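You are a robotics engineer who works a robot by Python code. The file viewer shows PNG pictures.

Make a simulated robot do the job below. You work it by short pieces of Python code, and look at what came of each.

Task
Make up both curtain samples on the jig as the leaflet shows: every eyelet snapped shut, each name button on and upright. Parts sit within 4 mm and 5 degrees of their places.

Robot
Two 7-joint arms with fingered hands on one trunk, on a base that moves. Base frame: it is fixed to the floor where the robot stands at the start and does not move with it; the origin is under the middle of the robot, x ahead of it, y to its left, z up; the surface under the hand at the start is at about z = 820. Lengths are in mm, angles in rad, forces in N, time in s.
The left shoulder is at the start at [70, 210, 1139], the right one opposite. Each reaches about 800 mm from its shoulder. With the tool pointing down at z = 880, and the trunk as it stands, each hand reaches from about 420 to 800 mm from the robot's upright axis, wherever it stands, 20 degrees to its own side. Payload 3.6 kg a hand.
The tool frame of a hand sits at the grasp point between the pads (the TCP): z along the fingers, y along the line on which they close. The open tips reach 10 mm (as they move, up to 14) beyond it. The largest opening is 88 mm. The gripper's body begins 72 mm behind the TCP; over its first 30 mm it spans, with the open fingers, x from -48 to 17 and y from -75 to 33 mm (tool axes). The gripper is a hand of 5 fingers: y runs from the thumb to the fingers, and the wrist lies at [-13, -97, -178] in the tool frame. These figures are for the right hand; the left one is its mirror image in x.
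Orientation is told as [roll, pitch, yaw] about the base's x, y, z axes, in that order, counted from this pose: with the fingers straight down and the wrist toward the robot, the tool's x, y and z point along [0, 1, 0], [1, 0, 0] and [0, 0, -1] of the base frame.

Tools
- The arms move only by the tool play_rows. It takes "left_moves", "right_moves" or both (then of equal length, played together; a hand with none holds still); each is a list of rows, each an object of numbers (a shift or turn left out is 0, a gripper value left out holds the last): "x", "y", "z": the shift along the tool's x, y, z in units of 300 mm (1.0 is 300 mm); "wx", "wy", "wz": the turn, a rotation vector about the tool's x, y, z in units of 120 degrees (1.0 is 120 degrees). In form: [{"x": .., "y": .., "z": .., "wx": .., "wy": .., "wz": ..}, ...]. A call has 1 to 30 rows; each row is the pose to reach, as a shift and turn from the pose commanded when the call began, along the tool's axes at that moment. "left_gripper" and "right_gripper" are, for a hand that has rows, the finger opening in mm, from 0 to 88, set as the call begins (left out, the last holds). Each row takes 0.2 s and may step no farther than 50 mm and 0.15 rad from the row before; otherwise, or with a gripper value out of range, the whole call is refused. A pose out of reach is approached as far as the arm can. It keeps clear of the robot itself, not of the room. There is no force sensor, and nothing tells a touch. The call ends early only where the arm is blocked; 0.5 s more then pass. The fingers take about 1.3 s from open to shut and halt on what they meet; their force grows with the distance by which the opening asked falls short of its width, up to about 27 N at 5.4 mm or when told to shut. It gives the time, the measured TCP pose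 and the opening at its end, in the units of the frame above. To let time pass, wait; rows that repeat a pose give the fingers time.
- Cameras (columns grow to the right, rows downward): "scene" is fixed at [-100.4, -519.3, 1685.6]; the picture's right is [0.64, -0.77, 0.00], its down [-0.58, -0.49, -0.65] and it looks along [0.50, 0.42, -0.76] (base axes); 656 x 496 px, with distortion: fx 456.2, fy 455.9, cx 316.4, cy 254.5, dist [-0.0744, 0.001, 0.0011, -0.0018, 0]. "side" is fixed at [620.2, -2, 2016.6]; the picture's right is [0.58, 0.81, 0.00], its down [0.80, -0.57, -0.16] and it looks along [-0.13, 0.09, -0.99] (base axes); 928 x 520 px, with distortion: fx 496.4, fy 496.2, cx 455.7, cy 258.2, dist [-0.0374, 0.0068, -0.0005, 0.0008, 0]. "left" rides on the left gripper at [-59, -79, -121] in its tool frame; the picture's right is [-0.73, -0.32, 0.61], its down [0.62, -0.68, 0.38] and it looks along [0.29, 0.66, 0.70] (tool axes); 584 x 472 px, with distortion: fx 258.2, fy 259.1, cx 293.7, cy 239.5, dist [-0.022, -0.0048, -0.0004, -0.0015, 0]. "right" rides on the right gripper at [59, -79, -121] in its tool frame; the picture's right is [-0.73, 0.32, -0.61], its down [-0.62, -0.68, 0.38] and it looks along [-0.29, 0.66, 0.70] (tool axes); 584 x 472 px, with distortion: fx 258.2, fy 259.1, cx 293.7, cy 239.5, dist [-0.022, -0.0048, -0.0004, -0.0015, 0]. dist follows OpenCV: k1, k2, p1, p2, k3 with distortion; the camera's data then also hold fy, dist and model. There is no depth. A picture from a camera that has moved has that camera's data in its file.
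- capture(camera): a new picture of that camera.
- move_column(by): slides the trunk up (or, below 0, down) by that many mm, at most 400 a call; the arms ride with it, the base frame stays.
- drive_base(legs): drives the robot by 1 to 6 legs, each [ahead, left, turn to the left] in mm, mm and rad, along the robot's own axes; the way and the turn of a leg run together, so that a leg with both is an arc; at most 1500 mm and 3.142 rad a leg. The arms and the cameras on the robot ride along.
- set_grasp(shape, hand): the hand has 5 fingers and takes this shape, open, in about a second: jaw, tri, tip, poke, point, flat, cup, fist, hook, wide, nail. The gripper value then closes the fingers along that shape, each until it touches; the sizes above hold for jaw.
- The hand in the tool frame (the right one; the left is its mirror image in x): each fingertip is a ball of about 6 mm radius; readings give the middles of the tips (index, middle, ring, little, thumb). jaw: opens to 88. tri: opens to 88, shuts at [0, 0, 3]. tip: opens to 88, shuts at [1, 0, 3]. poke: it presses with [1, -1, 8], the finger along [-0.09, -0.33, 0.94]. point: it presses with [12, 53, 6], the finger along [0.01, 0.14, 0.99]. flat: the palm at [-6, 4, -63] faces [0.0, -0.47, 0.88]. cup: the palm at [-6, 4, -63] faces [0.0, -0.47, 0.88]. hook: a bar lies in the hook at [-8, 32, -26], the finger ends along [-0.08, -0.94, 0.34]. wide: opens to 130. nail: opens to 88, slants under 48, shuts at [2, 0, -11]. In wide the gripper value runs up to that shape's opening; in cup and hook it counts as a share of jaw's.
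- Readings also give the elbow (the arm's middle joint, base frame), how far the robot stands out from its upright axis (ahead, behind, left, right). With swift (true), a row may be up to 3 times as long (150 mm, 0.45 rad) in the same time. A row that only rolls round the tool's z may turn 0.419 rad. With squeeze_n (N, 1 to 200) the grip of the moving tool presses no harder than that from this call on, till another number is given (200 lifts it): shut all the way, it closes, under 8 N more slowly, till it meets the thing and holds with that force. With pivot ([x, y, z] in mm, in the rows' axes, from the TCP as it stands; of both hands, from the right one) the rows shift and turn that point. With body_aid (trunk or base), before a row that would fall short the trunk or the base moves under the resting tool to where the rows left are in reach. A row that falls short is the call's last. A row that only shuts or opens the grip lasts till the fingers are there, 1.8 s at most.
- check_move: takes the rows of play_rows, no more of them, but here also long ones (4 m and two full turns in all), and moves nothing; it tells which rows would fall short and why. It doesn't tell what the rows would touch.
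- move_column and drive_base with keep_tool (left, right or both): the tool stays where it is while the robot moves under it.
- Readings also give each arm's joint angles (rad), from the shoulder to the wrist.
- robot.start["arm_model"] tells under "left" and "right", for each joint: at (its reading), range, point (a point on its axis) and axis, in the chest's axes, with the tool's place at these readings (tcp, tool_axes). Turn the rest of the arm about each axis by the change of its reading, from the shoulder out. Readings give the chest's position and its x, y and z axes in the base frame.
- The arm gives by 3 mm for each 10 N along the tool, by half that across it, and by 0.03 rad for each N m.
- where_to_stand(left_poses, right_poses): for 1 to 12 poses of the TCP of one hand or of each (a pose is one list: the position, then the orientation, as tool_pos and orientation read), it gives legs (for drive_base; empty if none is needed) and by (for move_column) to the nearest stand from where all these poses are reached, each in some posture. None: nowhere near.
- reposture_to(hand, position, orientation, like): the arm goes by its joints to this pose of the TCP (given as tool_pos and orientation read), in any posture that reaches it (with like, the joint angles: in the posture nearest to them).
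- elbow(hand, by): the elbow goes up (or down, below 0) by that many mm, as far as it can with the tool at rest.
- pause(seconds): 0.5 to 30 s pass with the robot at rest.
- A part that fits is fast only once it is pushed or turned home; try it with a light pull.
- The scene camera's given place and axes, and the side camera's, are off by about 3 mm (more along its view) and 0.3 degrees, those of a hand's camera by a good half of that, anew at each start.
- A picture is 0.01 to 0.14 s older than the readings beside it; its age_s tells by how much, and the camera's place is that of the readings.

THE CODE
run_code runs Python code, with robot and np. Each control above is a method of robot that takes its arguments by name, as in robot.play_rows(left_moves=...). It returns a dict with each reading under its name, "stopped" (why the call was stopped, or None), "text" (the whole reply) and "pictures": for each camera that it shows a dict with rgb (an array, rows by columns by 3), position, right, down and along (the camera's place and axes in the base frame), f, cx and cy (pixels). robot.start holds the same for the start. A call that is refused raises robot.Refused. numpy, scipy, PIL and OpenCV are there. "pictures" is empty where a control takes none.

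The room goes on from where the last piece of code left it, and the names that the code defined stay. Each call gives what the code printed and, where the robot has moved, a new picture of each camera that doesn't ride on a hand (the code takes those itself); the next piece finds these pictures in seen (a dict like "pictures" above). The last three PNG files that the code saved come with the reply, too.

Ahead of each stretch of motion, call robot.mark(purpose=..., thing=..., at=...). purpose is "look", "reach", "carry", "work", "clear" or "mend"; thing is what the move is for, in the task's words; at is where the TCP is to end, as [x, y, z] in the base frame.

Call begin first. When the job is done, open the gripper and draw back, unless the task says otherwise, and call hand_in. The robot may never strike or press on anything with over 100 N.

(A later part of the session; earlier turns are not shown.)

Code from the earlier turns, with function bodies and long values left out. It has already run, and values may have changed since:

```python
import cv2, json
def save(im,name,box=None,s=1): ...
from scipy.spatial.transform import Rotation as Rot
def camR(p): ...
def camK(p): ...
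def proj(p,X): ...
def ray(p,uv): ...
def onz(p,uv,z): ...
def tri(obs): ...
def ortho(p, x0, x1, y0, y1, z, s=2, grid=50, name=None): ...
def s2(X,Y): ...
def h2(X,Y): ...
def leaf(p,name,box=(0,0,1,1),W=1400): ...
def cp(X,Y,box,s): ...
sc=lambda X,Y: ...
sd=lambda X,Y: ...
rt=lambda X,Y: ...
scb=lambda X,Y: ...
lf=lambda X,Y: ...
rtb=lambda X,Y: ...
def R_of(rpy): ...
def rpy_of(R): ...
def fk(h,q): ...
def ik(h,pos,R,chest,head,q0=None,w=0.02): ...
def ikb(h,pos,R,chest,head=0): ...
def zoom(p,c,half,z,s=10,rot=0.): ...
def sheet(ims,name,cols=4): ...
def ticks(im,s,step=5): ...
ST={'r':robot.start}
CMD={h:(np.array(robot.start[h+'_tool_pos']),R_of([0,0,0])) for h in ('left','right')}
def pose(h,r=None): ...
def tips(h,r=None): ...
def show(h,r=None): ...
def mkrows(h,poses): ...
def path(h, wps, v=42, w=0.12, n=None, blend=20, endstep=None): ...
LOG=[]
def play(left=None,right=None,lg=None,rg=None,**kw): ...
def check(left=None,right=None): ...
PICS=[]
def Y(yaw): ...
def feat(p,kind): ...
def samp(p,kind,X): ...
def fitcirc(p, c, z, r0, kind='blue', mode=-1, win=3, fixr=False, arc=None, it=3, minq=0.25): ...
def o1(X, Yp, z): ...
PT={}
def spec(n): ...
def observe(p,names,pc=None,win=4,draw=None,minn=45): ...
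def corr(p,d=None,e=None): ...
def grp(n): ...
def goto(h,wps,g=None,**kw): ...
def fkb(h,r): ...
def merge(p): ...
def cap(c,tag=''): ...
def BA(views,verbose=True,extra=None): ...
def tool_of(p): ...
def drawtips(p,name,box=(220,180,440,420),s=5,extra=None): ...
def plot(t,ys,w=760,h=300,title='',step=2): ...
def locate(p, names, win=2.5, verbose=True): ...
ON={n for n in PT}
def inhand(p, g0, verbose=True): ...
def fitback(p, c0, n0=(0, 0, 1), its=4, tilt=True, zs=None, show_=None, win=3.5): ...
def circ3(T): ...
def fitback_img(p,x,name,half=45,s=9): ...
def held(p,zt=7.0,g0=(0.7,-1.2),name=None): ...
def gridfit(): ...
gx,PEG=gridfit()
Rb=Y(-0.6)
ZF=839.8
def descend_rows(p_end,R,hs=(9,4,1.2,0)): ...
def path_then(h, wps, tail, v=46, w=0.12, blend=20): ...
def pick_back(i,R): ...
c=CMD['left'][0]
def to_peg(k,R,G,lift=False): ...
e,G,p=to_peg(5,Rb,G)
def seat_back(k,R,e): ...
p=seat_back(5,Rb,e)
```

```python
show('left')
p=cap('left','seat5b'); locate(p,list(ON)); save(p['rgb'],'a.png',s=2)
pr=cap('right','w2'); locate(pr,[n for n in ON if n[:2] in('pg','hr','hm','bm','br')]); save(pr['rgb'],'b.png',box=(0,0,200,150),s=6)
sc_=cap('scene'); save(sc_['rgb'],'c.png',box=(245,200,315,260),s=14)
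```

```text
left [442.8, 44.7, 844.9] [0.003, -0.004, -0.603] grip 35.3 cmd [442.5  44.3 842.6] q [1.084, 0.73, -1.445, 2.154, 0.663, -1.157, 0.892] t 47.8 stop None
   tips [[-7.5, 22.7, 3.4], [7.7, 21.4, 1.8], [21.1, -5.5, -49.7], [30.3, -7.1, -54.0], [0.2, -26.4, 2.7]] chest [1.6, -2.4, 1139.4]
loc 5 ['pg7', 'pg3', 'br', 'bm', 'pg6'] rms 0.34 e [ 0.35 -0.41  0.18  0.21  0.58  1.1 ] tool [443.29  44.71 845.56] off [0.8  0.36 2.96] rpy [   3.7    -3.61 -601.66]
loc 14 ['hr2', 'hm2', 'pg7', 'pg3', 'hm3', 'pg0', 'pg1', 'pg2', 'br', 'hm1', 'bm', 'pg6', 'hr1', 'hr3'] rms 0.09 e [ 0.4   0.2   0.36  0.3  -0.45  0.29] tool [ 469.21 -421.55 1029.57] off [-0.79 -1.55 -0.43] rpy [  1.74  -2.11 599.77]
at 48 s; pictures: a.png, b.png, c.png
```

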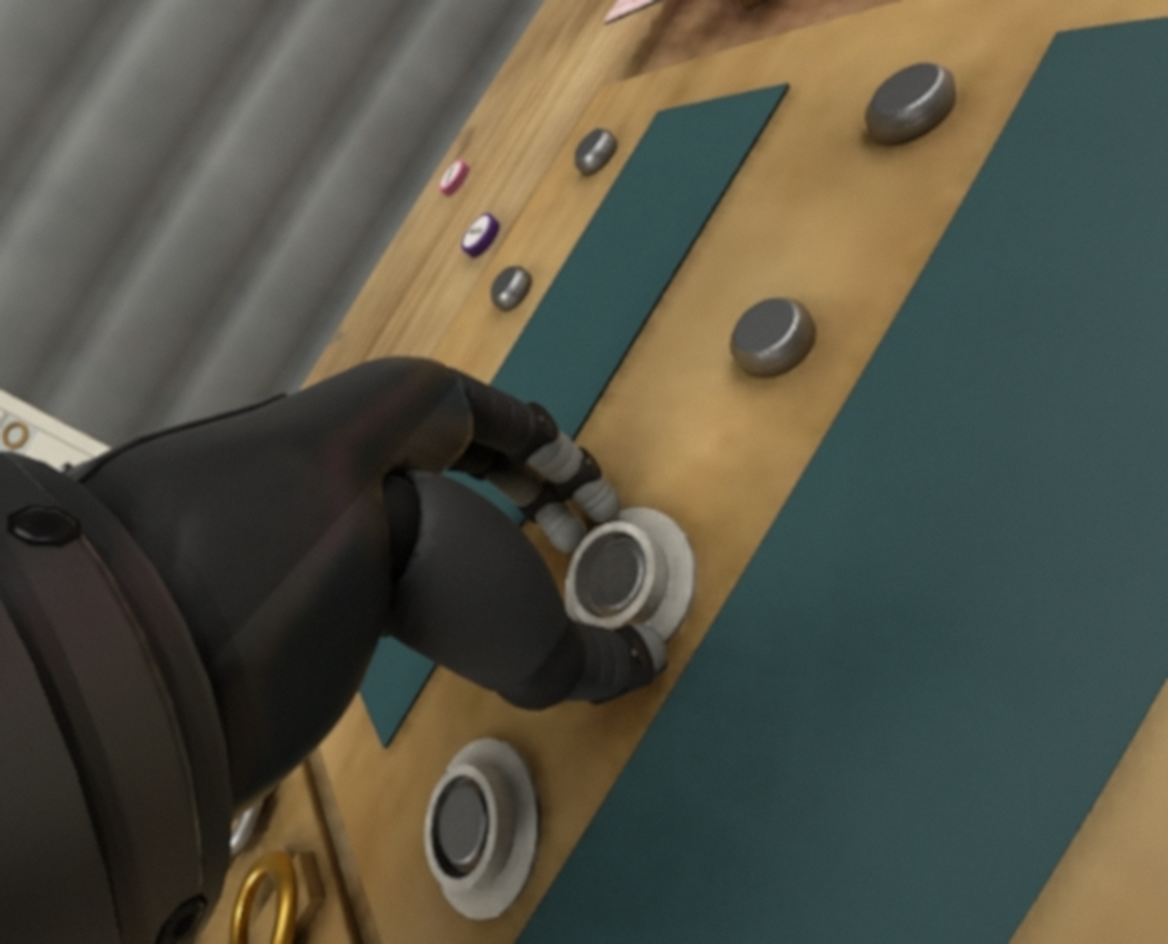

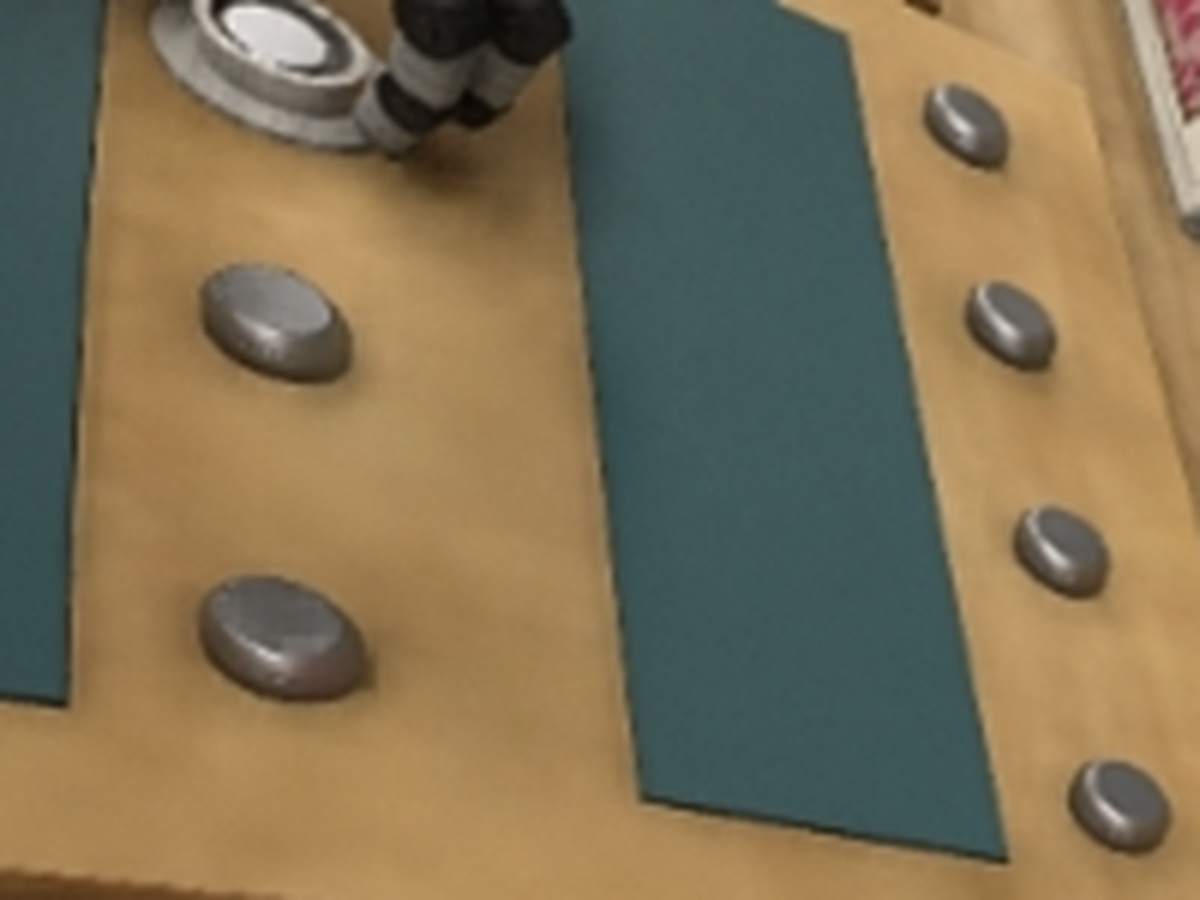

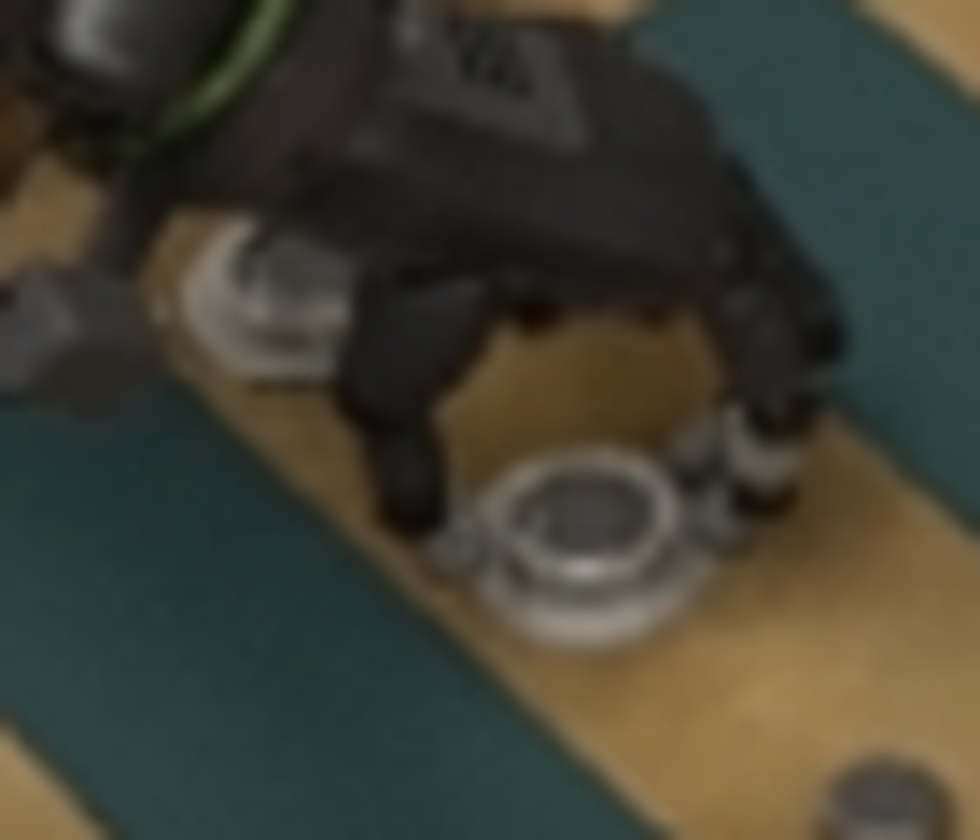

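```python
for k in (4,5):
    for zs in (None,837.4,839.5):
        x,m,n=fitback(p,np.r_[PEG[k],838.5],win=3,zs=zs); print(k,zs,x,round(m,2),n,x[:2]-PEG[k])
x,m,n=fitback(pr,np.r_[PEG[5],838.5],win=3); print('right',x,m,n)
x,m,n=fitback(pr,np.r_[PEG[5],839.5],win=3,zs=839.5); print('right',x,m,n)
q=corr(p); ims=[]
for k in (4,5,6):
    c=np.r_[PEG[k],845.4]; d=c[:2]-q['position'][:2]; L=np.linalg.norm(d); d/=L; H=q['position'][2]-c[2]; t=np.arange(-34,30,0.1)
    X=np.c_[c[:2]+t[:,None]*d,np.full(len(t),c[2])]
    ims.append(plot(t,[samp(q,'blue',X)[0],samp(q,'red',X)[0]],title='%d L=%.0f H=%.0f'%(k,L,H),w=1400))
sheet(ims,'a.png',1)
sheet([ticks(zoom(q,PEG[k],34,845.4,s=8),8) for k in (4,5,6)],'b.png')
```

```text
4 None [455.55 127.11 839.84  -0.01  -0.  ] 0.09 [76, 90] [0.07 0.46]
4 837.4 [455.55 127.11 839.84  -0.01  -0.  ] 0.09 [76, 90] [0.07 0.46]
4 839.5 [455.86 127.37 839.5   -0.01  -0.  ] 0.1 [76, 90] [0.38 0.72]
5 None [442.54  43.41 839.89  -0.01  -0.01] 0.1 [53, 88] [1.24 0.51]
5 837.4 [442.56  43.4  839.86  -0.01  -0.01] 0.1 [53, 88] [1.26 0.5 ]
5 839.5 [442.86  43.38 839.5   -0.01  -0.01] 0.1 [54, 87] [1.56 0.48]
right [443.45  45.71 838.29  -0.01  -0.01] 0.15115562617521583 [39, 50]
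right [443.17  43.88 839.5   -0.01  -0.01] 0.13351051284590731 [38, 50]
at 48 s; pictures: a.png, b.png
```

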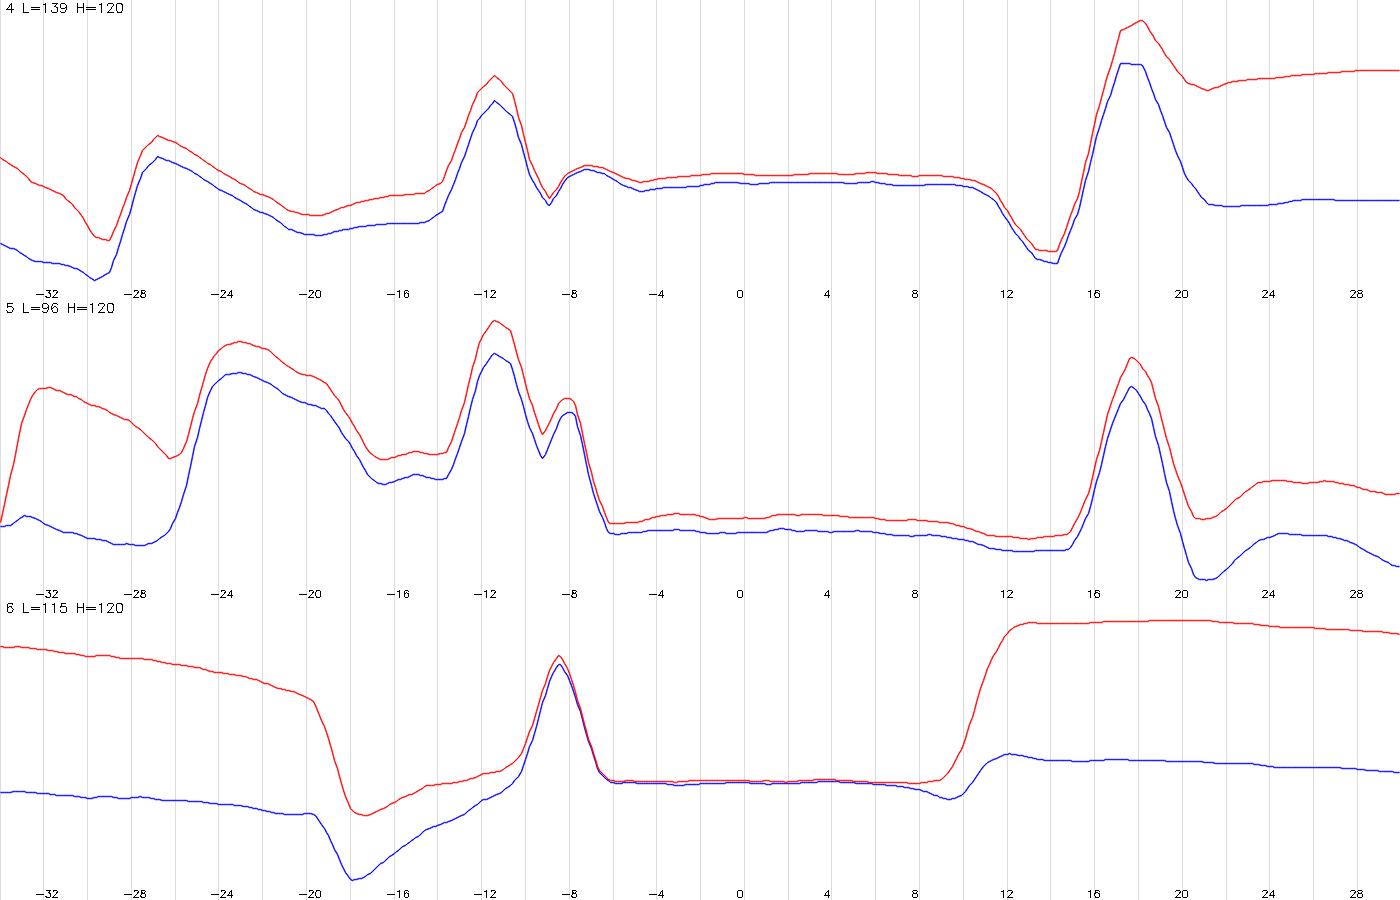

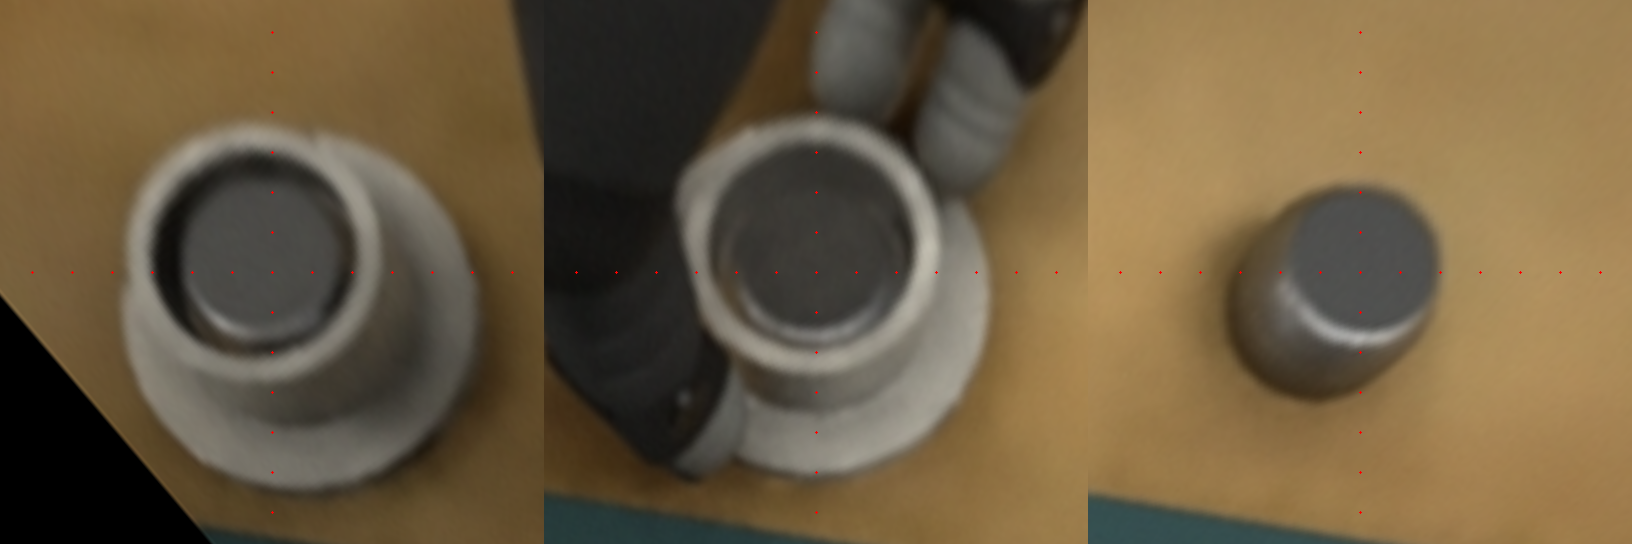

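```python
def add_seated(k,xy):
    PT['fl1%d'%k]=np.r_[xy,839.85]; PT['ba1%d'%k]=np.r_[xy,847.9]; ON.update({'fl1%d'%k,'ba1%d'%k})
add_seated(4,[455.6,127.0]); add_seated(5,[442.4,43.4])
PB=np.array([0.5,0.4])
def cycle_back(i,k,R):
    b=PT['fl%d'%i][:2]; tg=np.r_[b,ZF+5.0]-R@np.array([0.3,0,0])-np.array([0.6,0.7,0.9])
    robot.mark(purpose='reach',thing='eyelet back',at=[float(v) for v in tg])
    c,Rc=CMD['left']
    ps=path('left',[(np.r_[c[:2],876],Rc),(np.r_[tg[:2],876],R),(tg+[0,0,14],R)],v=47,blend=13)+descend_rows(tg,R,(8,3,0))
    play(left=ps,lg=36)
    ON.discard('fl%d'%i);ON.discard('ba%d'%i)
    p=cap('left','at%d'%i); locate(p,list(ON)); t,Rt=tool_of(p)
    x,m,n=fitback(p,np.r_[b,ZF],win=3,zs=ZF); g=Rt.T@(x[:3]-t); print('back',x,round(m,2),n,'moved',x[:2]-b,'tool',g); i1=fitback_img(p,x,None,s=6)
    if np.abs(g[:2]).max()>3 or g[2]>7.2 or np.abs(x[3:]).max()>0.08: sheet([i1],'a.png'); raise SystemExit('check pick')
    c=CMD['left'][0]; dz=min(max(g[2]-5.5,0),1.5)
    play(left=[(c-[0,0,dz],R)],lg=22,squeeze_n=2); print('grip',ST['r']['left_grip_width'])
    p=cap('left','grip%d'%i); locate(p,list(ON),verbose=False); t,Rt=tool_of(p); zt=t[2]-ZF; x,G=held(p,zt=zt,g0=g[:2]); i2=fitback_img(p,x,None,s=6)
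    if not 25.5<ST['r']['left_grip_width']<32: sheet([i1,i2],'a.png'); raise SystemExit('check grip')
    pg=PEG[k]+PB; hv=np.r_[pg,857.5]-R@np.r_[G[:2],0]-np.array([0.3,-0.4,0.3]); c,Rc=CMD['left']
    robot.mark(purpose='carry',thing='eyelet back onto a peg of the jig',at=[float(hv[0]),float(hv[1]),845.])
    play(left=[(c+[0,0,4],Rc)]+path('left',[(c+[0,0,10],Rc),(np.r_[c[:2],874],Rc),(np.r_[hv[:2],873],R),(hv+[0,0,4],R)],v=47,blend=12)[0:]+[(hv,R)]); show('left')
    ON.discard('pg%d'%k)
    p=cap('left','hov%d'%k); locate(p,list(ON))
    x,G=held(p,zt=zt,g0=G[:2]); e=x[:2]-pg; print('err',e); i3=fitback_img(p,x,None,s=6)
    if not 24.5<ST['r']['left_grip_width']<32 or np.abs(e).max()>3.5 or np.abs(x[3:]).max()>0.12: sheet([i1,i2,i3],'a.png'); raise SystemExit('check hover')
    c=CMD['left'][0]; tg=np.r_[c[:2]-0.6*e,839.85+zt-0.6]
    play(left=descend_rows(tg,R,(8,4,1.3,0)))
    robot.mark(purpose='clear',thing='eyelet back',at=[float(tg[0]),float(tg[1]),876.])
    play(left=[CMD['left']],lg=36); show('left')
    p=cap('left','seat%d'%k); locate(p,list(ON))
    x,m,n=fitback(p,np.r_[pg,839.85],win=3,zs=839.85); xf,_,_=fitback(p,x[:3],win=2); print('seated',x,round(m,2),n,'d',x[:2]-PEG[k],'free',xf); i4=fitback_img(p,x,None,s=6)
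    add_seated(k,x[:2]); sheet([i1,i2,i3,i4],'a.png',2)
_path=path
def path(h,wps,start=None,**kw):
    if start is None: return _path(h,wps,**kw)
    old=CMD[h]; CMD[h]=start
    try: return _path(h,wps,**kw)
    finally: CMD[h]=old
c,Rc=CMD['left']
print([np.round(q[0]-c,1) for q in path('left',[(c+[0,0,10],Rc),(np.r_[c[:2],874],Rc),(np.r_[c[:2]+[0,400],873],Rc),(np.r_[c[:2]+[0,400],861],Rc)],v=47,blend=12)])
```

```text
[array([ 0. ,  0. , 17.1]), array([ 0. , 24.1, 31.3]), array([ 0. , 66.9, 31.2]), array([  0. , 109.8,  31.1]), array([  0. , 152.6,  31. ]), array([  0. , 195.5,  30.9]), array([  0. , 238.3,  30.8]), array([  0. , 281.2,  30.7]), array([  0. , 324. ,  30.6]), array([  0. , 366.9,  30.5]), array([ -0. , 395.4,  30.3]), array([  0. , 400. ,  18.4])]
at 48 s; pictures: none, as the robot has not moved
```

```python
try: cycle_back(2,6,Rb)
except SystemExit as e: print('HALT',e)
```

```text
loc 5 ['ba3', 'ba5', 'fl5', 'fl1', 'ba1'] rms 0.06 e [ 0.39 -0.37  0.58 -0.02  0.27  0.79] tool [488.95 377.79 845.33] off [0.26 0.53 1.43] rpy [   0.84   -0.38 -601.74]
back [489.49 378.18 839.8   -0.01  -0.01] 0.09 [44, 89] moved [ 0.04 -0.03] tool [0.63 0.23 5.53]
grip 30.4
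held [488.37 378.94 839.8   -0.01  -0.01] 0.1 [42, 67] tool [ 0.61 -1.35  6.08] free [ 0.27 -1.94  5.3 ] [-0.   -0.01] tips (array([ 4.45, -0.58]), np.float64(23.039657765355525))
left [427.6, -41.9, 857.4] [0.004, 0.0, -0.601] grip 22.4 cmd [428.1 -41.3 857.2] q [1.295, 0.445, -1.653, 2.075, 0.663, -1.222, 1.169] t 55.0 stop None
   tips [[-9.2, 16.8, 2.9], [7.8, 17.2, 2.6], [20.5, -5.8, -46.0], [31.1, -7.6, -51.7], [0.4, -18.2, 0.9]] chest [2.0, -3.1, 1141.0]
loc 8 ['hr2', 'ba15', 'pg7', 'pg3', 'br', 'bm', 'hr3', 'fl15'] rms 0.36 e [ 0.63  0.41  0.29  0.19 -0.34  0.65] tool [428.19 -41.25 857.74] off [0.1  0.06 0.54] rpy [   4.32    0.17 -600.04]
held [429.13 -41.32 851.67  -0.11   0.3 ] 0.31 [24, 21] tool [0.45 0.81 6.08] free [ 2.5   5.55 10.12] [-0.29  0.5 ] tips (array([-0.31,  0.42]), np.float64(18.63537634366906))
err [ 1.51 -0.87]
HALT check hover
at 55 s; pictures: scene, side, a.png
```

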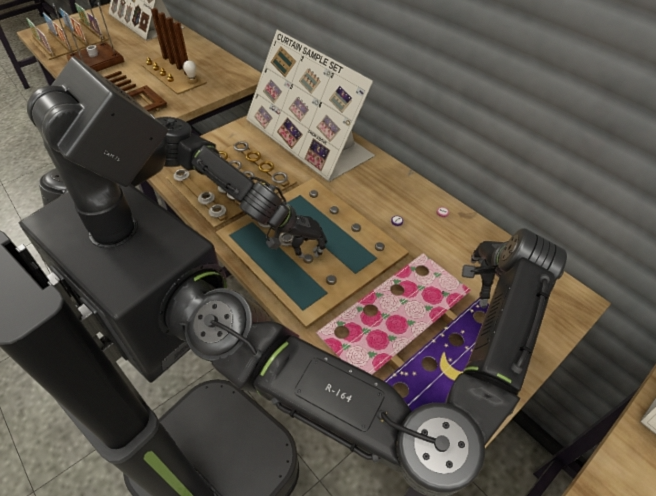

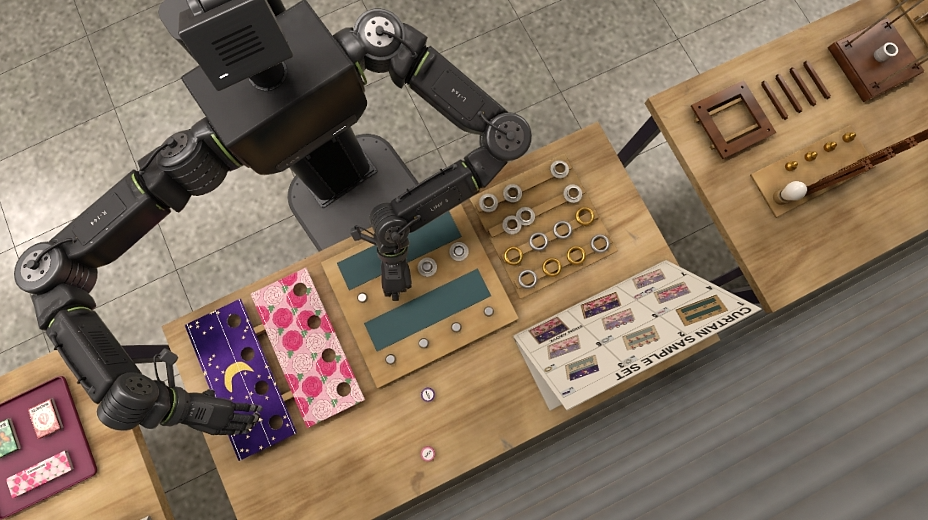

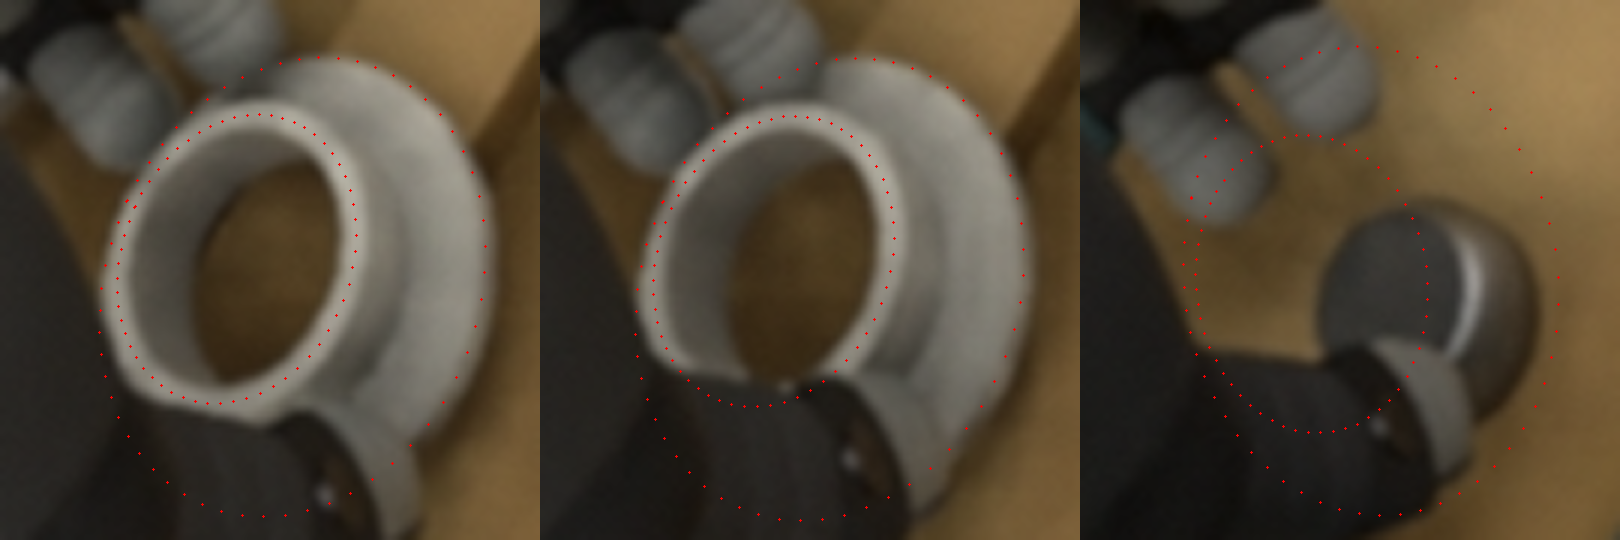

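```python
ps=cap('side'); q=corr(ps); c0=onz(q,(511.5,225),840); print(c0)
ON.add('pg6')
for nm,c in (('fallen',c0),('fl1',PT['fl1']),('fl5',PT['fl5']),('fl4',PT['fl4'])):
    f=fitcirc(q,c,839.8,23,win=4); print(nm,f['c'],f['r'],f['mad'],f['n'],c)
ortho(q,370,670,180,490,840,s=3.4,name='a.png')
pc=cap('scene'); save(pc['rgb'],'b.png',box=(170,130,290,230),s=8)
```

```text
[478.45 269.21 840.  ]
fallen [477.23 270.14 839.8 ] 23.004966062239475 0.18275469511827325 65 [478.45 269.21 840.  ]
fl1 [478.92 310.12 839.8 ] 23.03819972239965 0.1995145055428047 60 [479.04 309.83 839.81]
fl5 [414.18 319.18 839.8 ] 23.105192178787753 0.2025526877025019 72 [413.89 319.49 839.81]
fl4 [399.45 256.46 839.8 ] 23.047439115836788 0.18960632791637977 72 [399.01 256.76 839.81]
at 55 s; pictures: a.png, b.png
```

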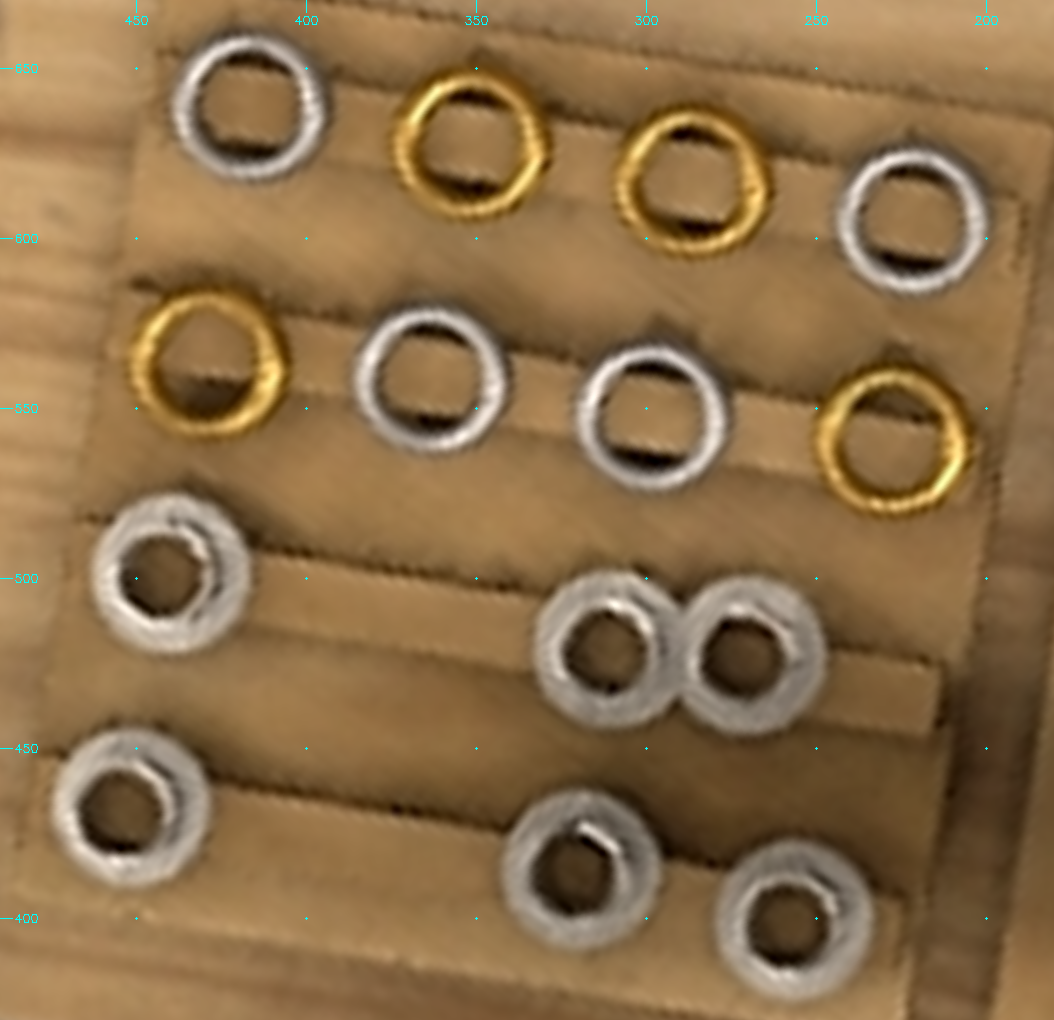

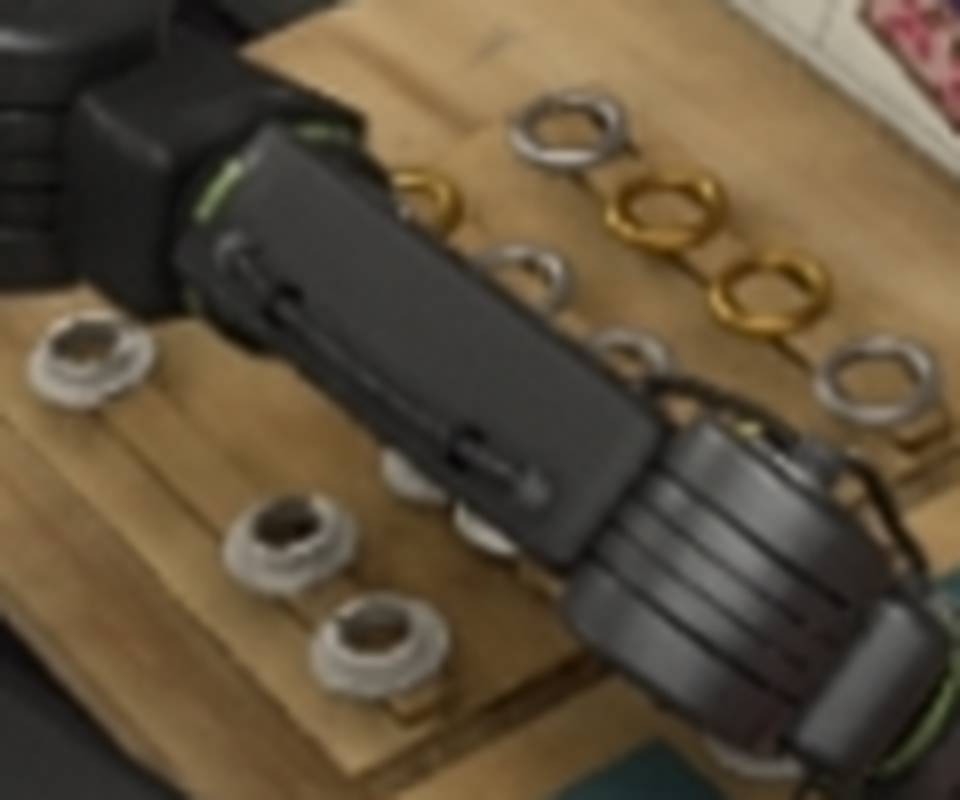

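```python
PT['fl2']=np.array([477.3,270.1,840.9]); PT['ba2']=PT['fl2']+[0,-0.4,8.05]
def reach_back(i,R,zf=ZF,purpose='reach'):
    b=PT['fl%d'%i][:2]; tg=np.r_[b,zf+7.5]-R@np.array([0.3,0,0])-np.array([0.5,0.6,0.9])
    robot.mark(purpose=purpose,thing='eyelet back',at=[float(v) for v in tg])
    c,Rc=CMD['left']
    ps=path('left',[(np.r_[c[:2],877],Rc),(np.r_[tg[:2],877],R),(tg+[0,0,13],R)],v=47,blend=13)+descend_rows(tg,R,(7,2.5,0))
    play(left=ps,lg=37)
    ON.discard('fl%d'%i);ON.discard('ba%d'%i)
    p=cap('left','at%d'%i); locate(p,list(ON)); t,Rt=tool_of(p)
    x,m,n=fitback(p,np.r_[b,zf],win=3,zs=zf); g=Rt.T@(x[:3]-t); print('back',x,round(m,2),n,'moved',x[:2]-b,'tool',g); IM.append(fitback_img(p,x,None,s=6))
    return g,x
IM=[]
Rn=Y(-0.3)
g,x=reach_back(2,Rn,840.9,'mend'); sheet(IM,'a.png'); show('left')
```

```text
loc 5 ['ba3', 'fl4', 'ba4', 'ba14', 'fl14'] rms 0.25 e [-0.31 -0.21  0.15 -0.54  0.35 -0.76] tool [476.61 270.2  847.38] off [-0.1   0.98 -0.12] rpy [   2.17    3.99 -299.48]
back [477.25 270.38 840.9    0.    -0.07] 0.1 [54, 90] moved [-0.05  0.28] tool [0.35 0.58 6.48]
left [476.1, 269.9, 847.2] [0.003, 0.003, -0.298] grip 36.3 cmd [476.7 269.2 847.5] q [1.267, 1.297, -1.62, 2.091, 0.885, -0.794, 0.754] t 57.9 stop None
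   tips [[-8.3, 25.0, 3.1], [7.7, 24.3, 3.1], [20.5, -5.8, -46.0], [31.1, -7.6, -51.7], [0.5, -24.4, 1.5]] chest [1.9, -1.4, 1139.2]
at 58 s; pictures: scene, side, a.png
```

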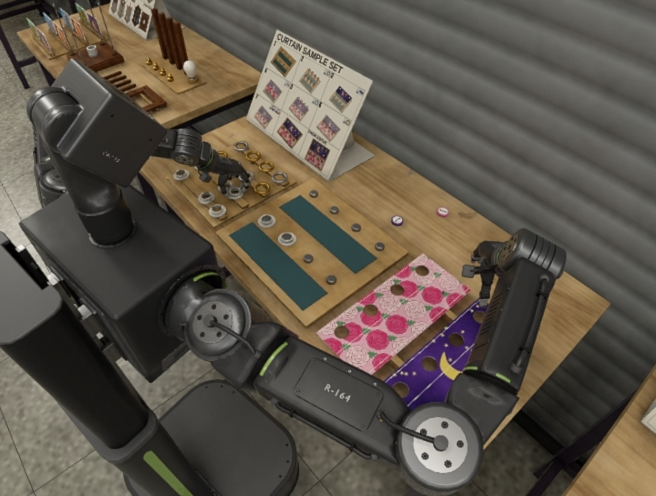

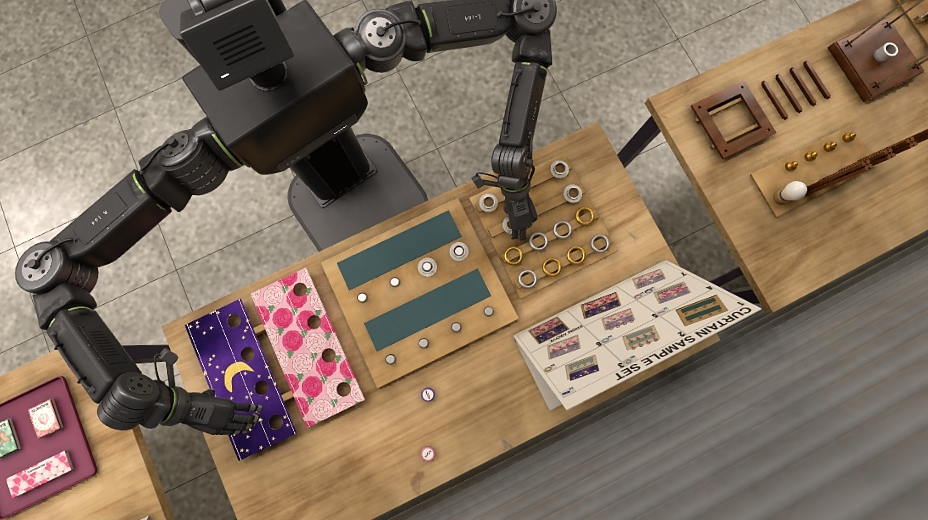

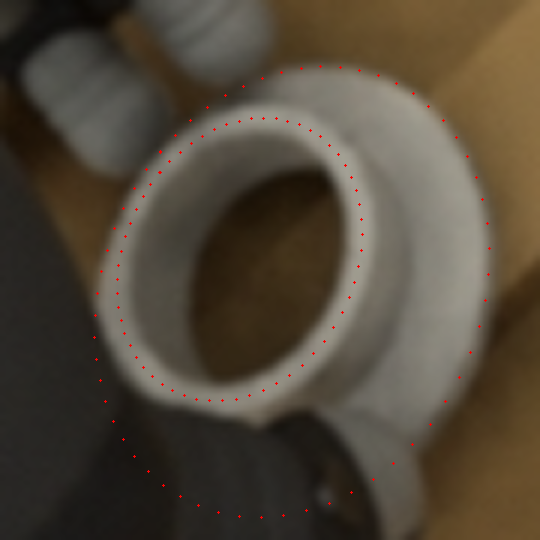

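```python
def grip_back(g,R,zf=ZF,Rg=None,Rl=None):
    c=CMD['left'][0]; Rg=R if Rg is None else Rg; Rl=R if Rl is None else Rl
    dz=np.clip(7.2-g[2],-1.5,1.5); dz=dz if abs(dz)>0.4 else 0
    play(left=[(c+[0,0,dz],Rg)],lg=22,squeeze_n=2.5); r=ST['r']; print('grip',r['left_grip_width'],circ3(r['left_fingertips']))
    if r['left_grip_width']>29.6: play(left=[CMD['left']]*2); r=ST['r']; print('grip2',r['left_grip_width'],circ3(r['left_fingertips']))
    if not 25.0<r['left_grip_width']<30: raise SystemExit('check grip')
    c=CMD['left'][0]; dn=(g[2]+dz)-4.6
    robot.mark(purpose='carry',thing='eyelet back',at=[float(c[0]),float(c[1]),871.])
    play(left=[(c+[0,0,-dn],Rg)]*2+[(c+[0,0,h],Rg if h<5 else Rl) for h in (1,7,15,21,24)]); show('left')
    p=cap('left','lift'); locate(p,list(ON),verbose=False); x,G=held(p,zt=5.5,g0=(g[0],-1)); IM.append(fitback_img(p,x,None,s=6))
    if not 25.0<ST['r']['left_grip_width']<30 or np.abs(x[3:]).max()>0.12: raise SystemExit('check lift')
    return G
try: G=grip_back(g,Rn,840.9,Rot.from_euler('x',0.06).as_matrix()@Rn)
except SystemExit as e: print('HALT',e)
sheet(IM,'a.png')
```

```text
grip 29.9 (array([3.89, 0.15]), np.float64(22.319814904889242))
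grip2 30.5 (array([6.06, 0.56]), np.float64(23.15683201412862))
HALT check grip
at 59 s; pictures: scene, side, a.png
```

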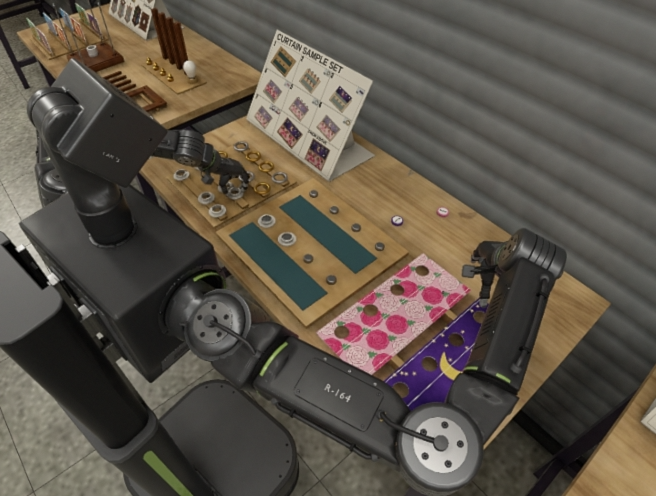

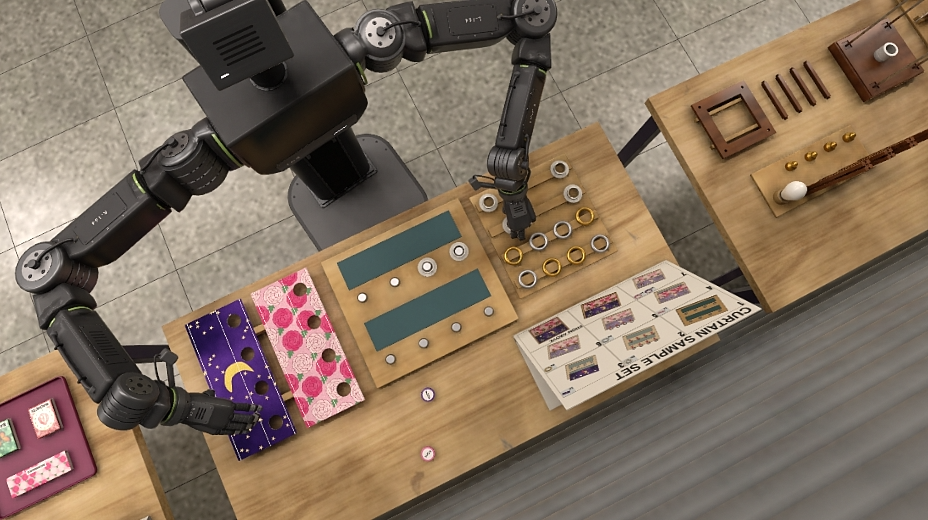

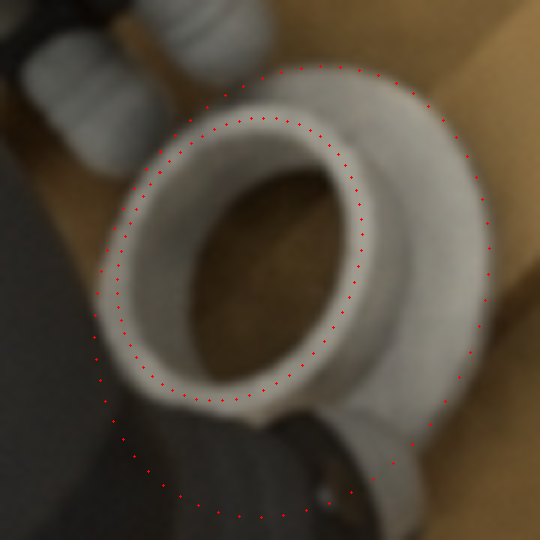

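```python
for r in LOG[-14:]: print(r['clock'],r['left_grip_width'],[r['left_fingertips'][k] for k in (0,1,4)],r['left_tool_pos'])
p=cap('left','grip2b'); locate(p,list(ON)); t,Rt=tool_of(p)
x,m,n=fitback(p,np.r_[PT['fl2']],win=3,zs=840.9); print(x,Rt.T@(x[:3]-t))
old=[q for q in PICS if q['tag'] in('grip6','lift6','grip2')]
sheet([cv2.resize(q['rgb'][225:345,265:365],None,fx=7,fy=7,interpolation=cv2.INTER_CUBIC) for q in old+[p]],'a.png',2)
```

```text
33.7 25.7 [[-6.3, 17.1, 2.3], [8.2, 18.4, 3.0], [0.1, -20.0, 2.1]] [485.6, 210.7, 864.0]
35.5 17.9 [[-7.2, 12.3, 3.7], [8.4, 15.9, 3.3], [0.0, -16.8, 1.9]] [456.1, 125.2, 857.5]
39.5 35.1 [[-7.1, 24.5, 3.3], [7.2, 24.8, 3.5], [0.4, -23.7, 1.7]] [417.7, 389.7, 845.5]
40.5 27.9 [[-6.2, 19.6, 4.6], [7.8, 20.0, 2.6], [0.4, -20.8, 2.8]] [417.6, 389.6, 846.0]
42.4 28.2 [[-7.3, 17.9, 2.5], [7.8, 20.0, 2.6], [-0.2, -19.7, 2.1]] [417.6, 388.9, 869.7]
45.1 28.2 [[-7.3, 17.9, 2.5], [7.8, 20.0, 2.6], [-0.2, -19.7, 2.1]] [443.0, 42.9, 855.1]
46.3 29.0 [[-8.1, 18.0, 3.8], [7.6, 17.9, 3.4], [-0.2, -19.7, 2.1]] [442.1, 43.9, 847.4]
47.8 35.3 [[-7.5, 22.7, 3.4], [7.7, 21.4, 1.8], [0.2, -26.4, 2.7]] [442.8, 44.7, 844.9]
50.8 36.4 [[-7.5, 22.7, 3.4], [7.3, 24.2, 3.6], [1.3, -25.0, 3.0]] [488.7, 377.5, 844.3]
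51.6 30.4 [[-7.2, 19.3, 3.3], [7.2, 22.3, 3.3], [0.1, -23.2, 2.5]] [488.9, 377.6, 844.7]
55.0 22.4 [[-9.2, 16.8, 2.9], [7.8, 17.2, 2.6], [0.4, -18.2, 0.9]] [427.6, -41.9, 857.4]
57.9 36.3 [[-8.3, 25.0, 3.1], [7.7, 24.3, 3.1], [0.5, -24.4, 1.5]] [476.1, 269.9, 847.2]
58.7 29.9 [[-7.4, 19.4, 3.6], [6.6, 22.3, 3.6], [0.4, -21.9, 2.4]] [476.2, 269.5, 847.6]
59.3 30.5 [[-7.4, 19.4, 3.6], [6.8, 23.7, 3.7], [0.4, -21.9, 2.4]] [476.2, 269.5, 847.6]
loc 6 ['ba3', 'fl4', 'ba4', 'ri4', 'ba14', 'fl14'] rms 0.15 e [ 0.01  0.17  0.36  0.27  0.01 -0.7 ] tool [476.63 269.99 847.52] off [-0.08  0.78 -0.7 ] rpy [  54.35   17.63 -298.4 ]
[476.67 270.49 840.9    0.01  -0.09] [ 0.13 -0.    6.63]
at 59 s; pictures: a.png
```

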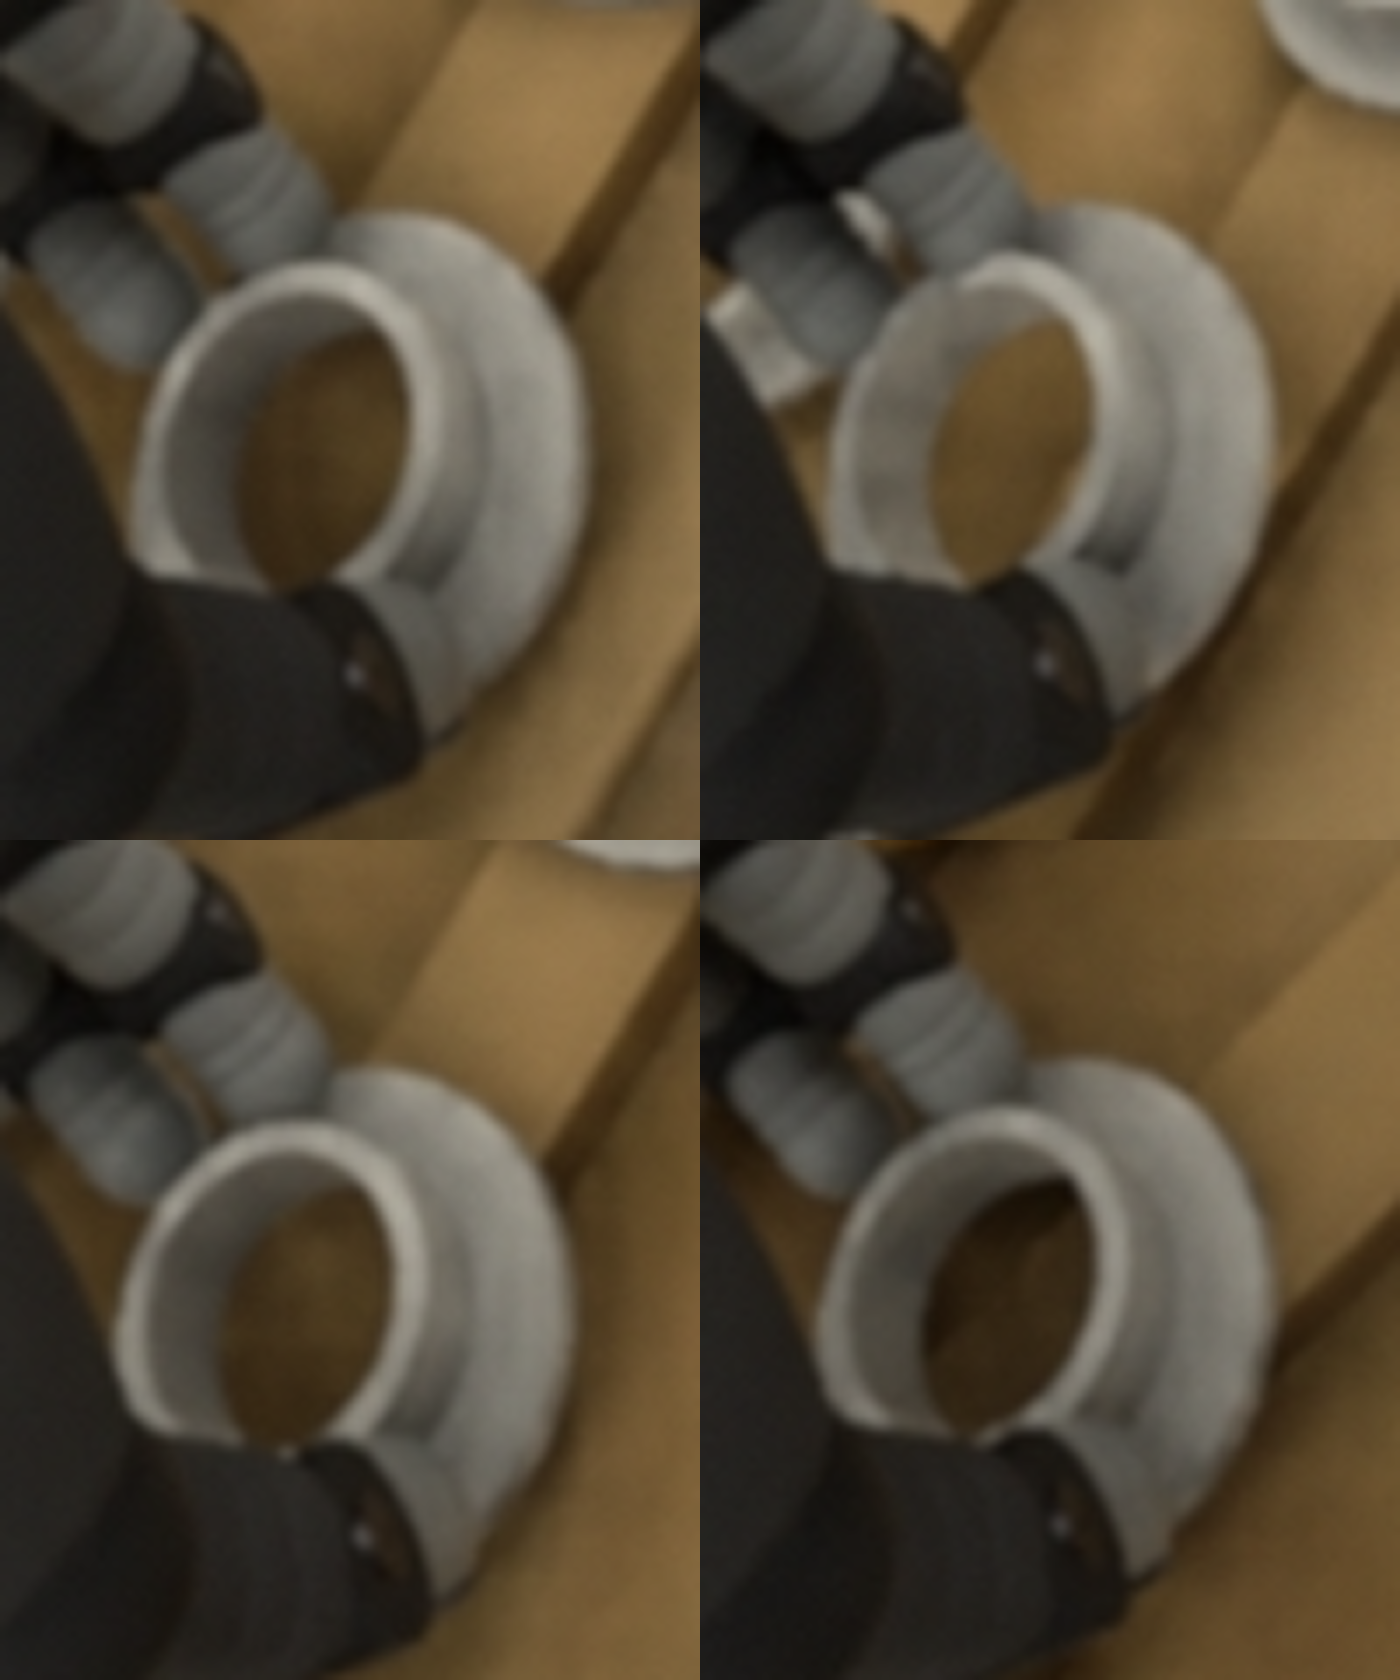

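```python
c,Rg=CMD['left']
play(left=[(c+[0,0,1.5],Rg)]*2,lg=22,squeeze_n=2.5); show('left'); print(circ3(ST['r']['left_fingertips']))
p=cap('left','grip2c'); locate(p,list(ON)); t,Rt=tool_of(p)
x,m,n=fitback(p,np.r_[PT['fl2']],win=3,zs=840.9); g=Rt.T@(x[:3]-t); print(x,g)
sheet([cv2.resize(q['rgb'][225:345,265:365],None,fx=7,fy=7,interpolation=cv2.INTER_CUBIC) for q in [old[1],p]],'a.png',2)
```

```text
left [477.1, 271.1, 848.5] [0.054, 0.018, -0.296] grip 30.5 cmd [476.7 269.2 849.7] q [1.274, 1.278, -1.616, 2.107, 0.843, -0.86, 0.771] t 59.9 stop None
   tips [[-7.4, 19.4, 3.6], [6.8, 23.7, 3.7], [20.9, -5.2, -49.5], [30.0, -6.5, -55.7], [0.4, -21.9, 2.4]] chest [2.0, -1.4, 1139.2]
(array([6.06, 0.56]), np.float64(23.15683201412862))
loc 5 ['ba3', 'fl4', 'ba4', 'ba14', 'fl14'] rms 0.12 e [-0.15 -0.42 -0.25  0.21  0.1  -1.2 ] tool [476.97 270.49 848.56] off [ 0.26  1.28 -1.16] rpy [  54.45   17.67 -298.25]
[477.88 271.17 840.9   -0.    -0.08] [0.5  0.81 7.69]
at 60 s; pictures: scene, side, a.png
```

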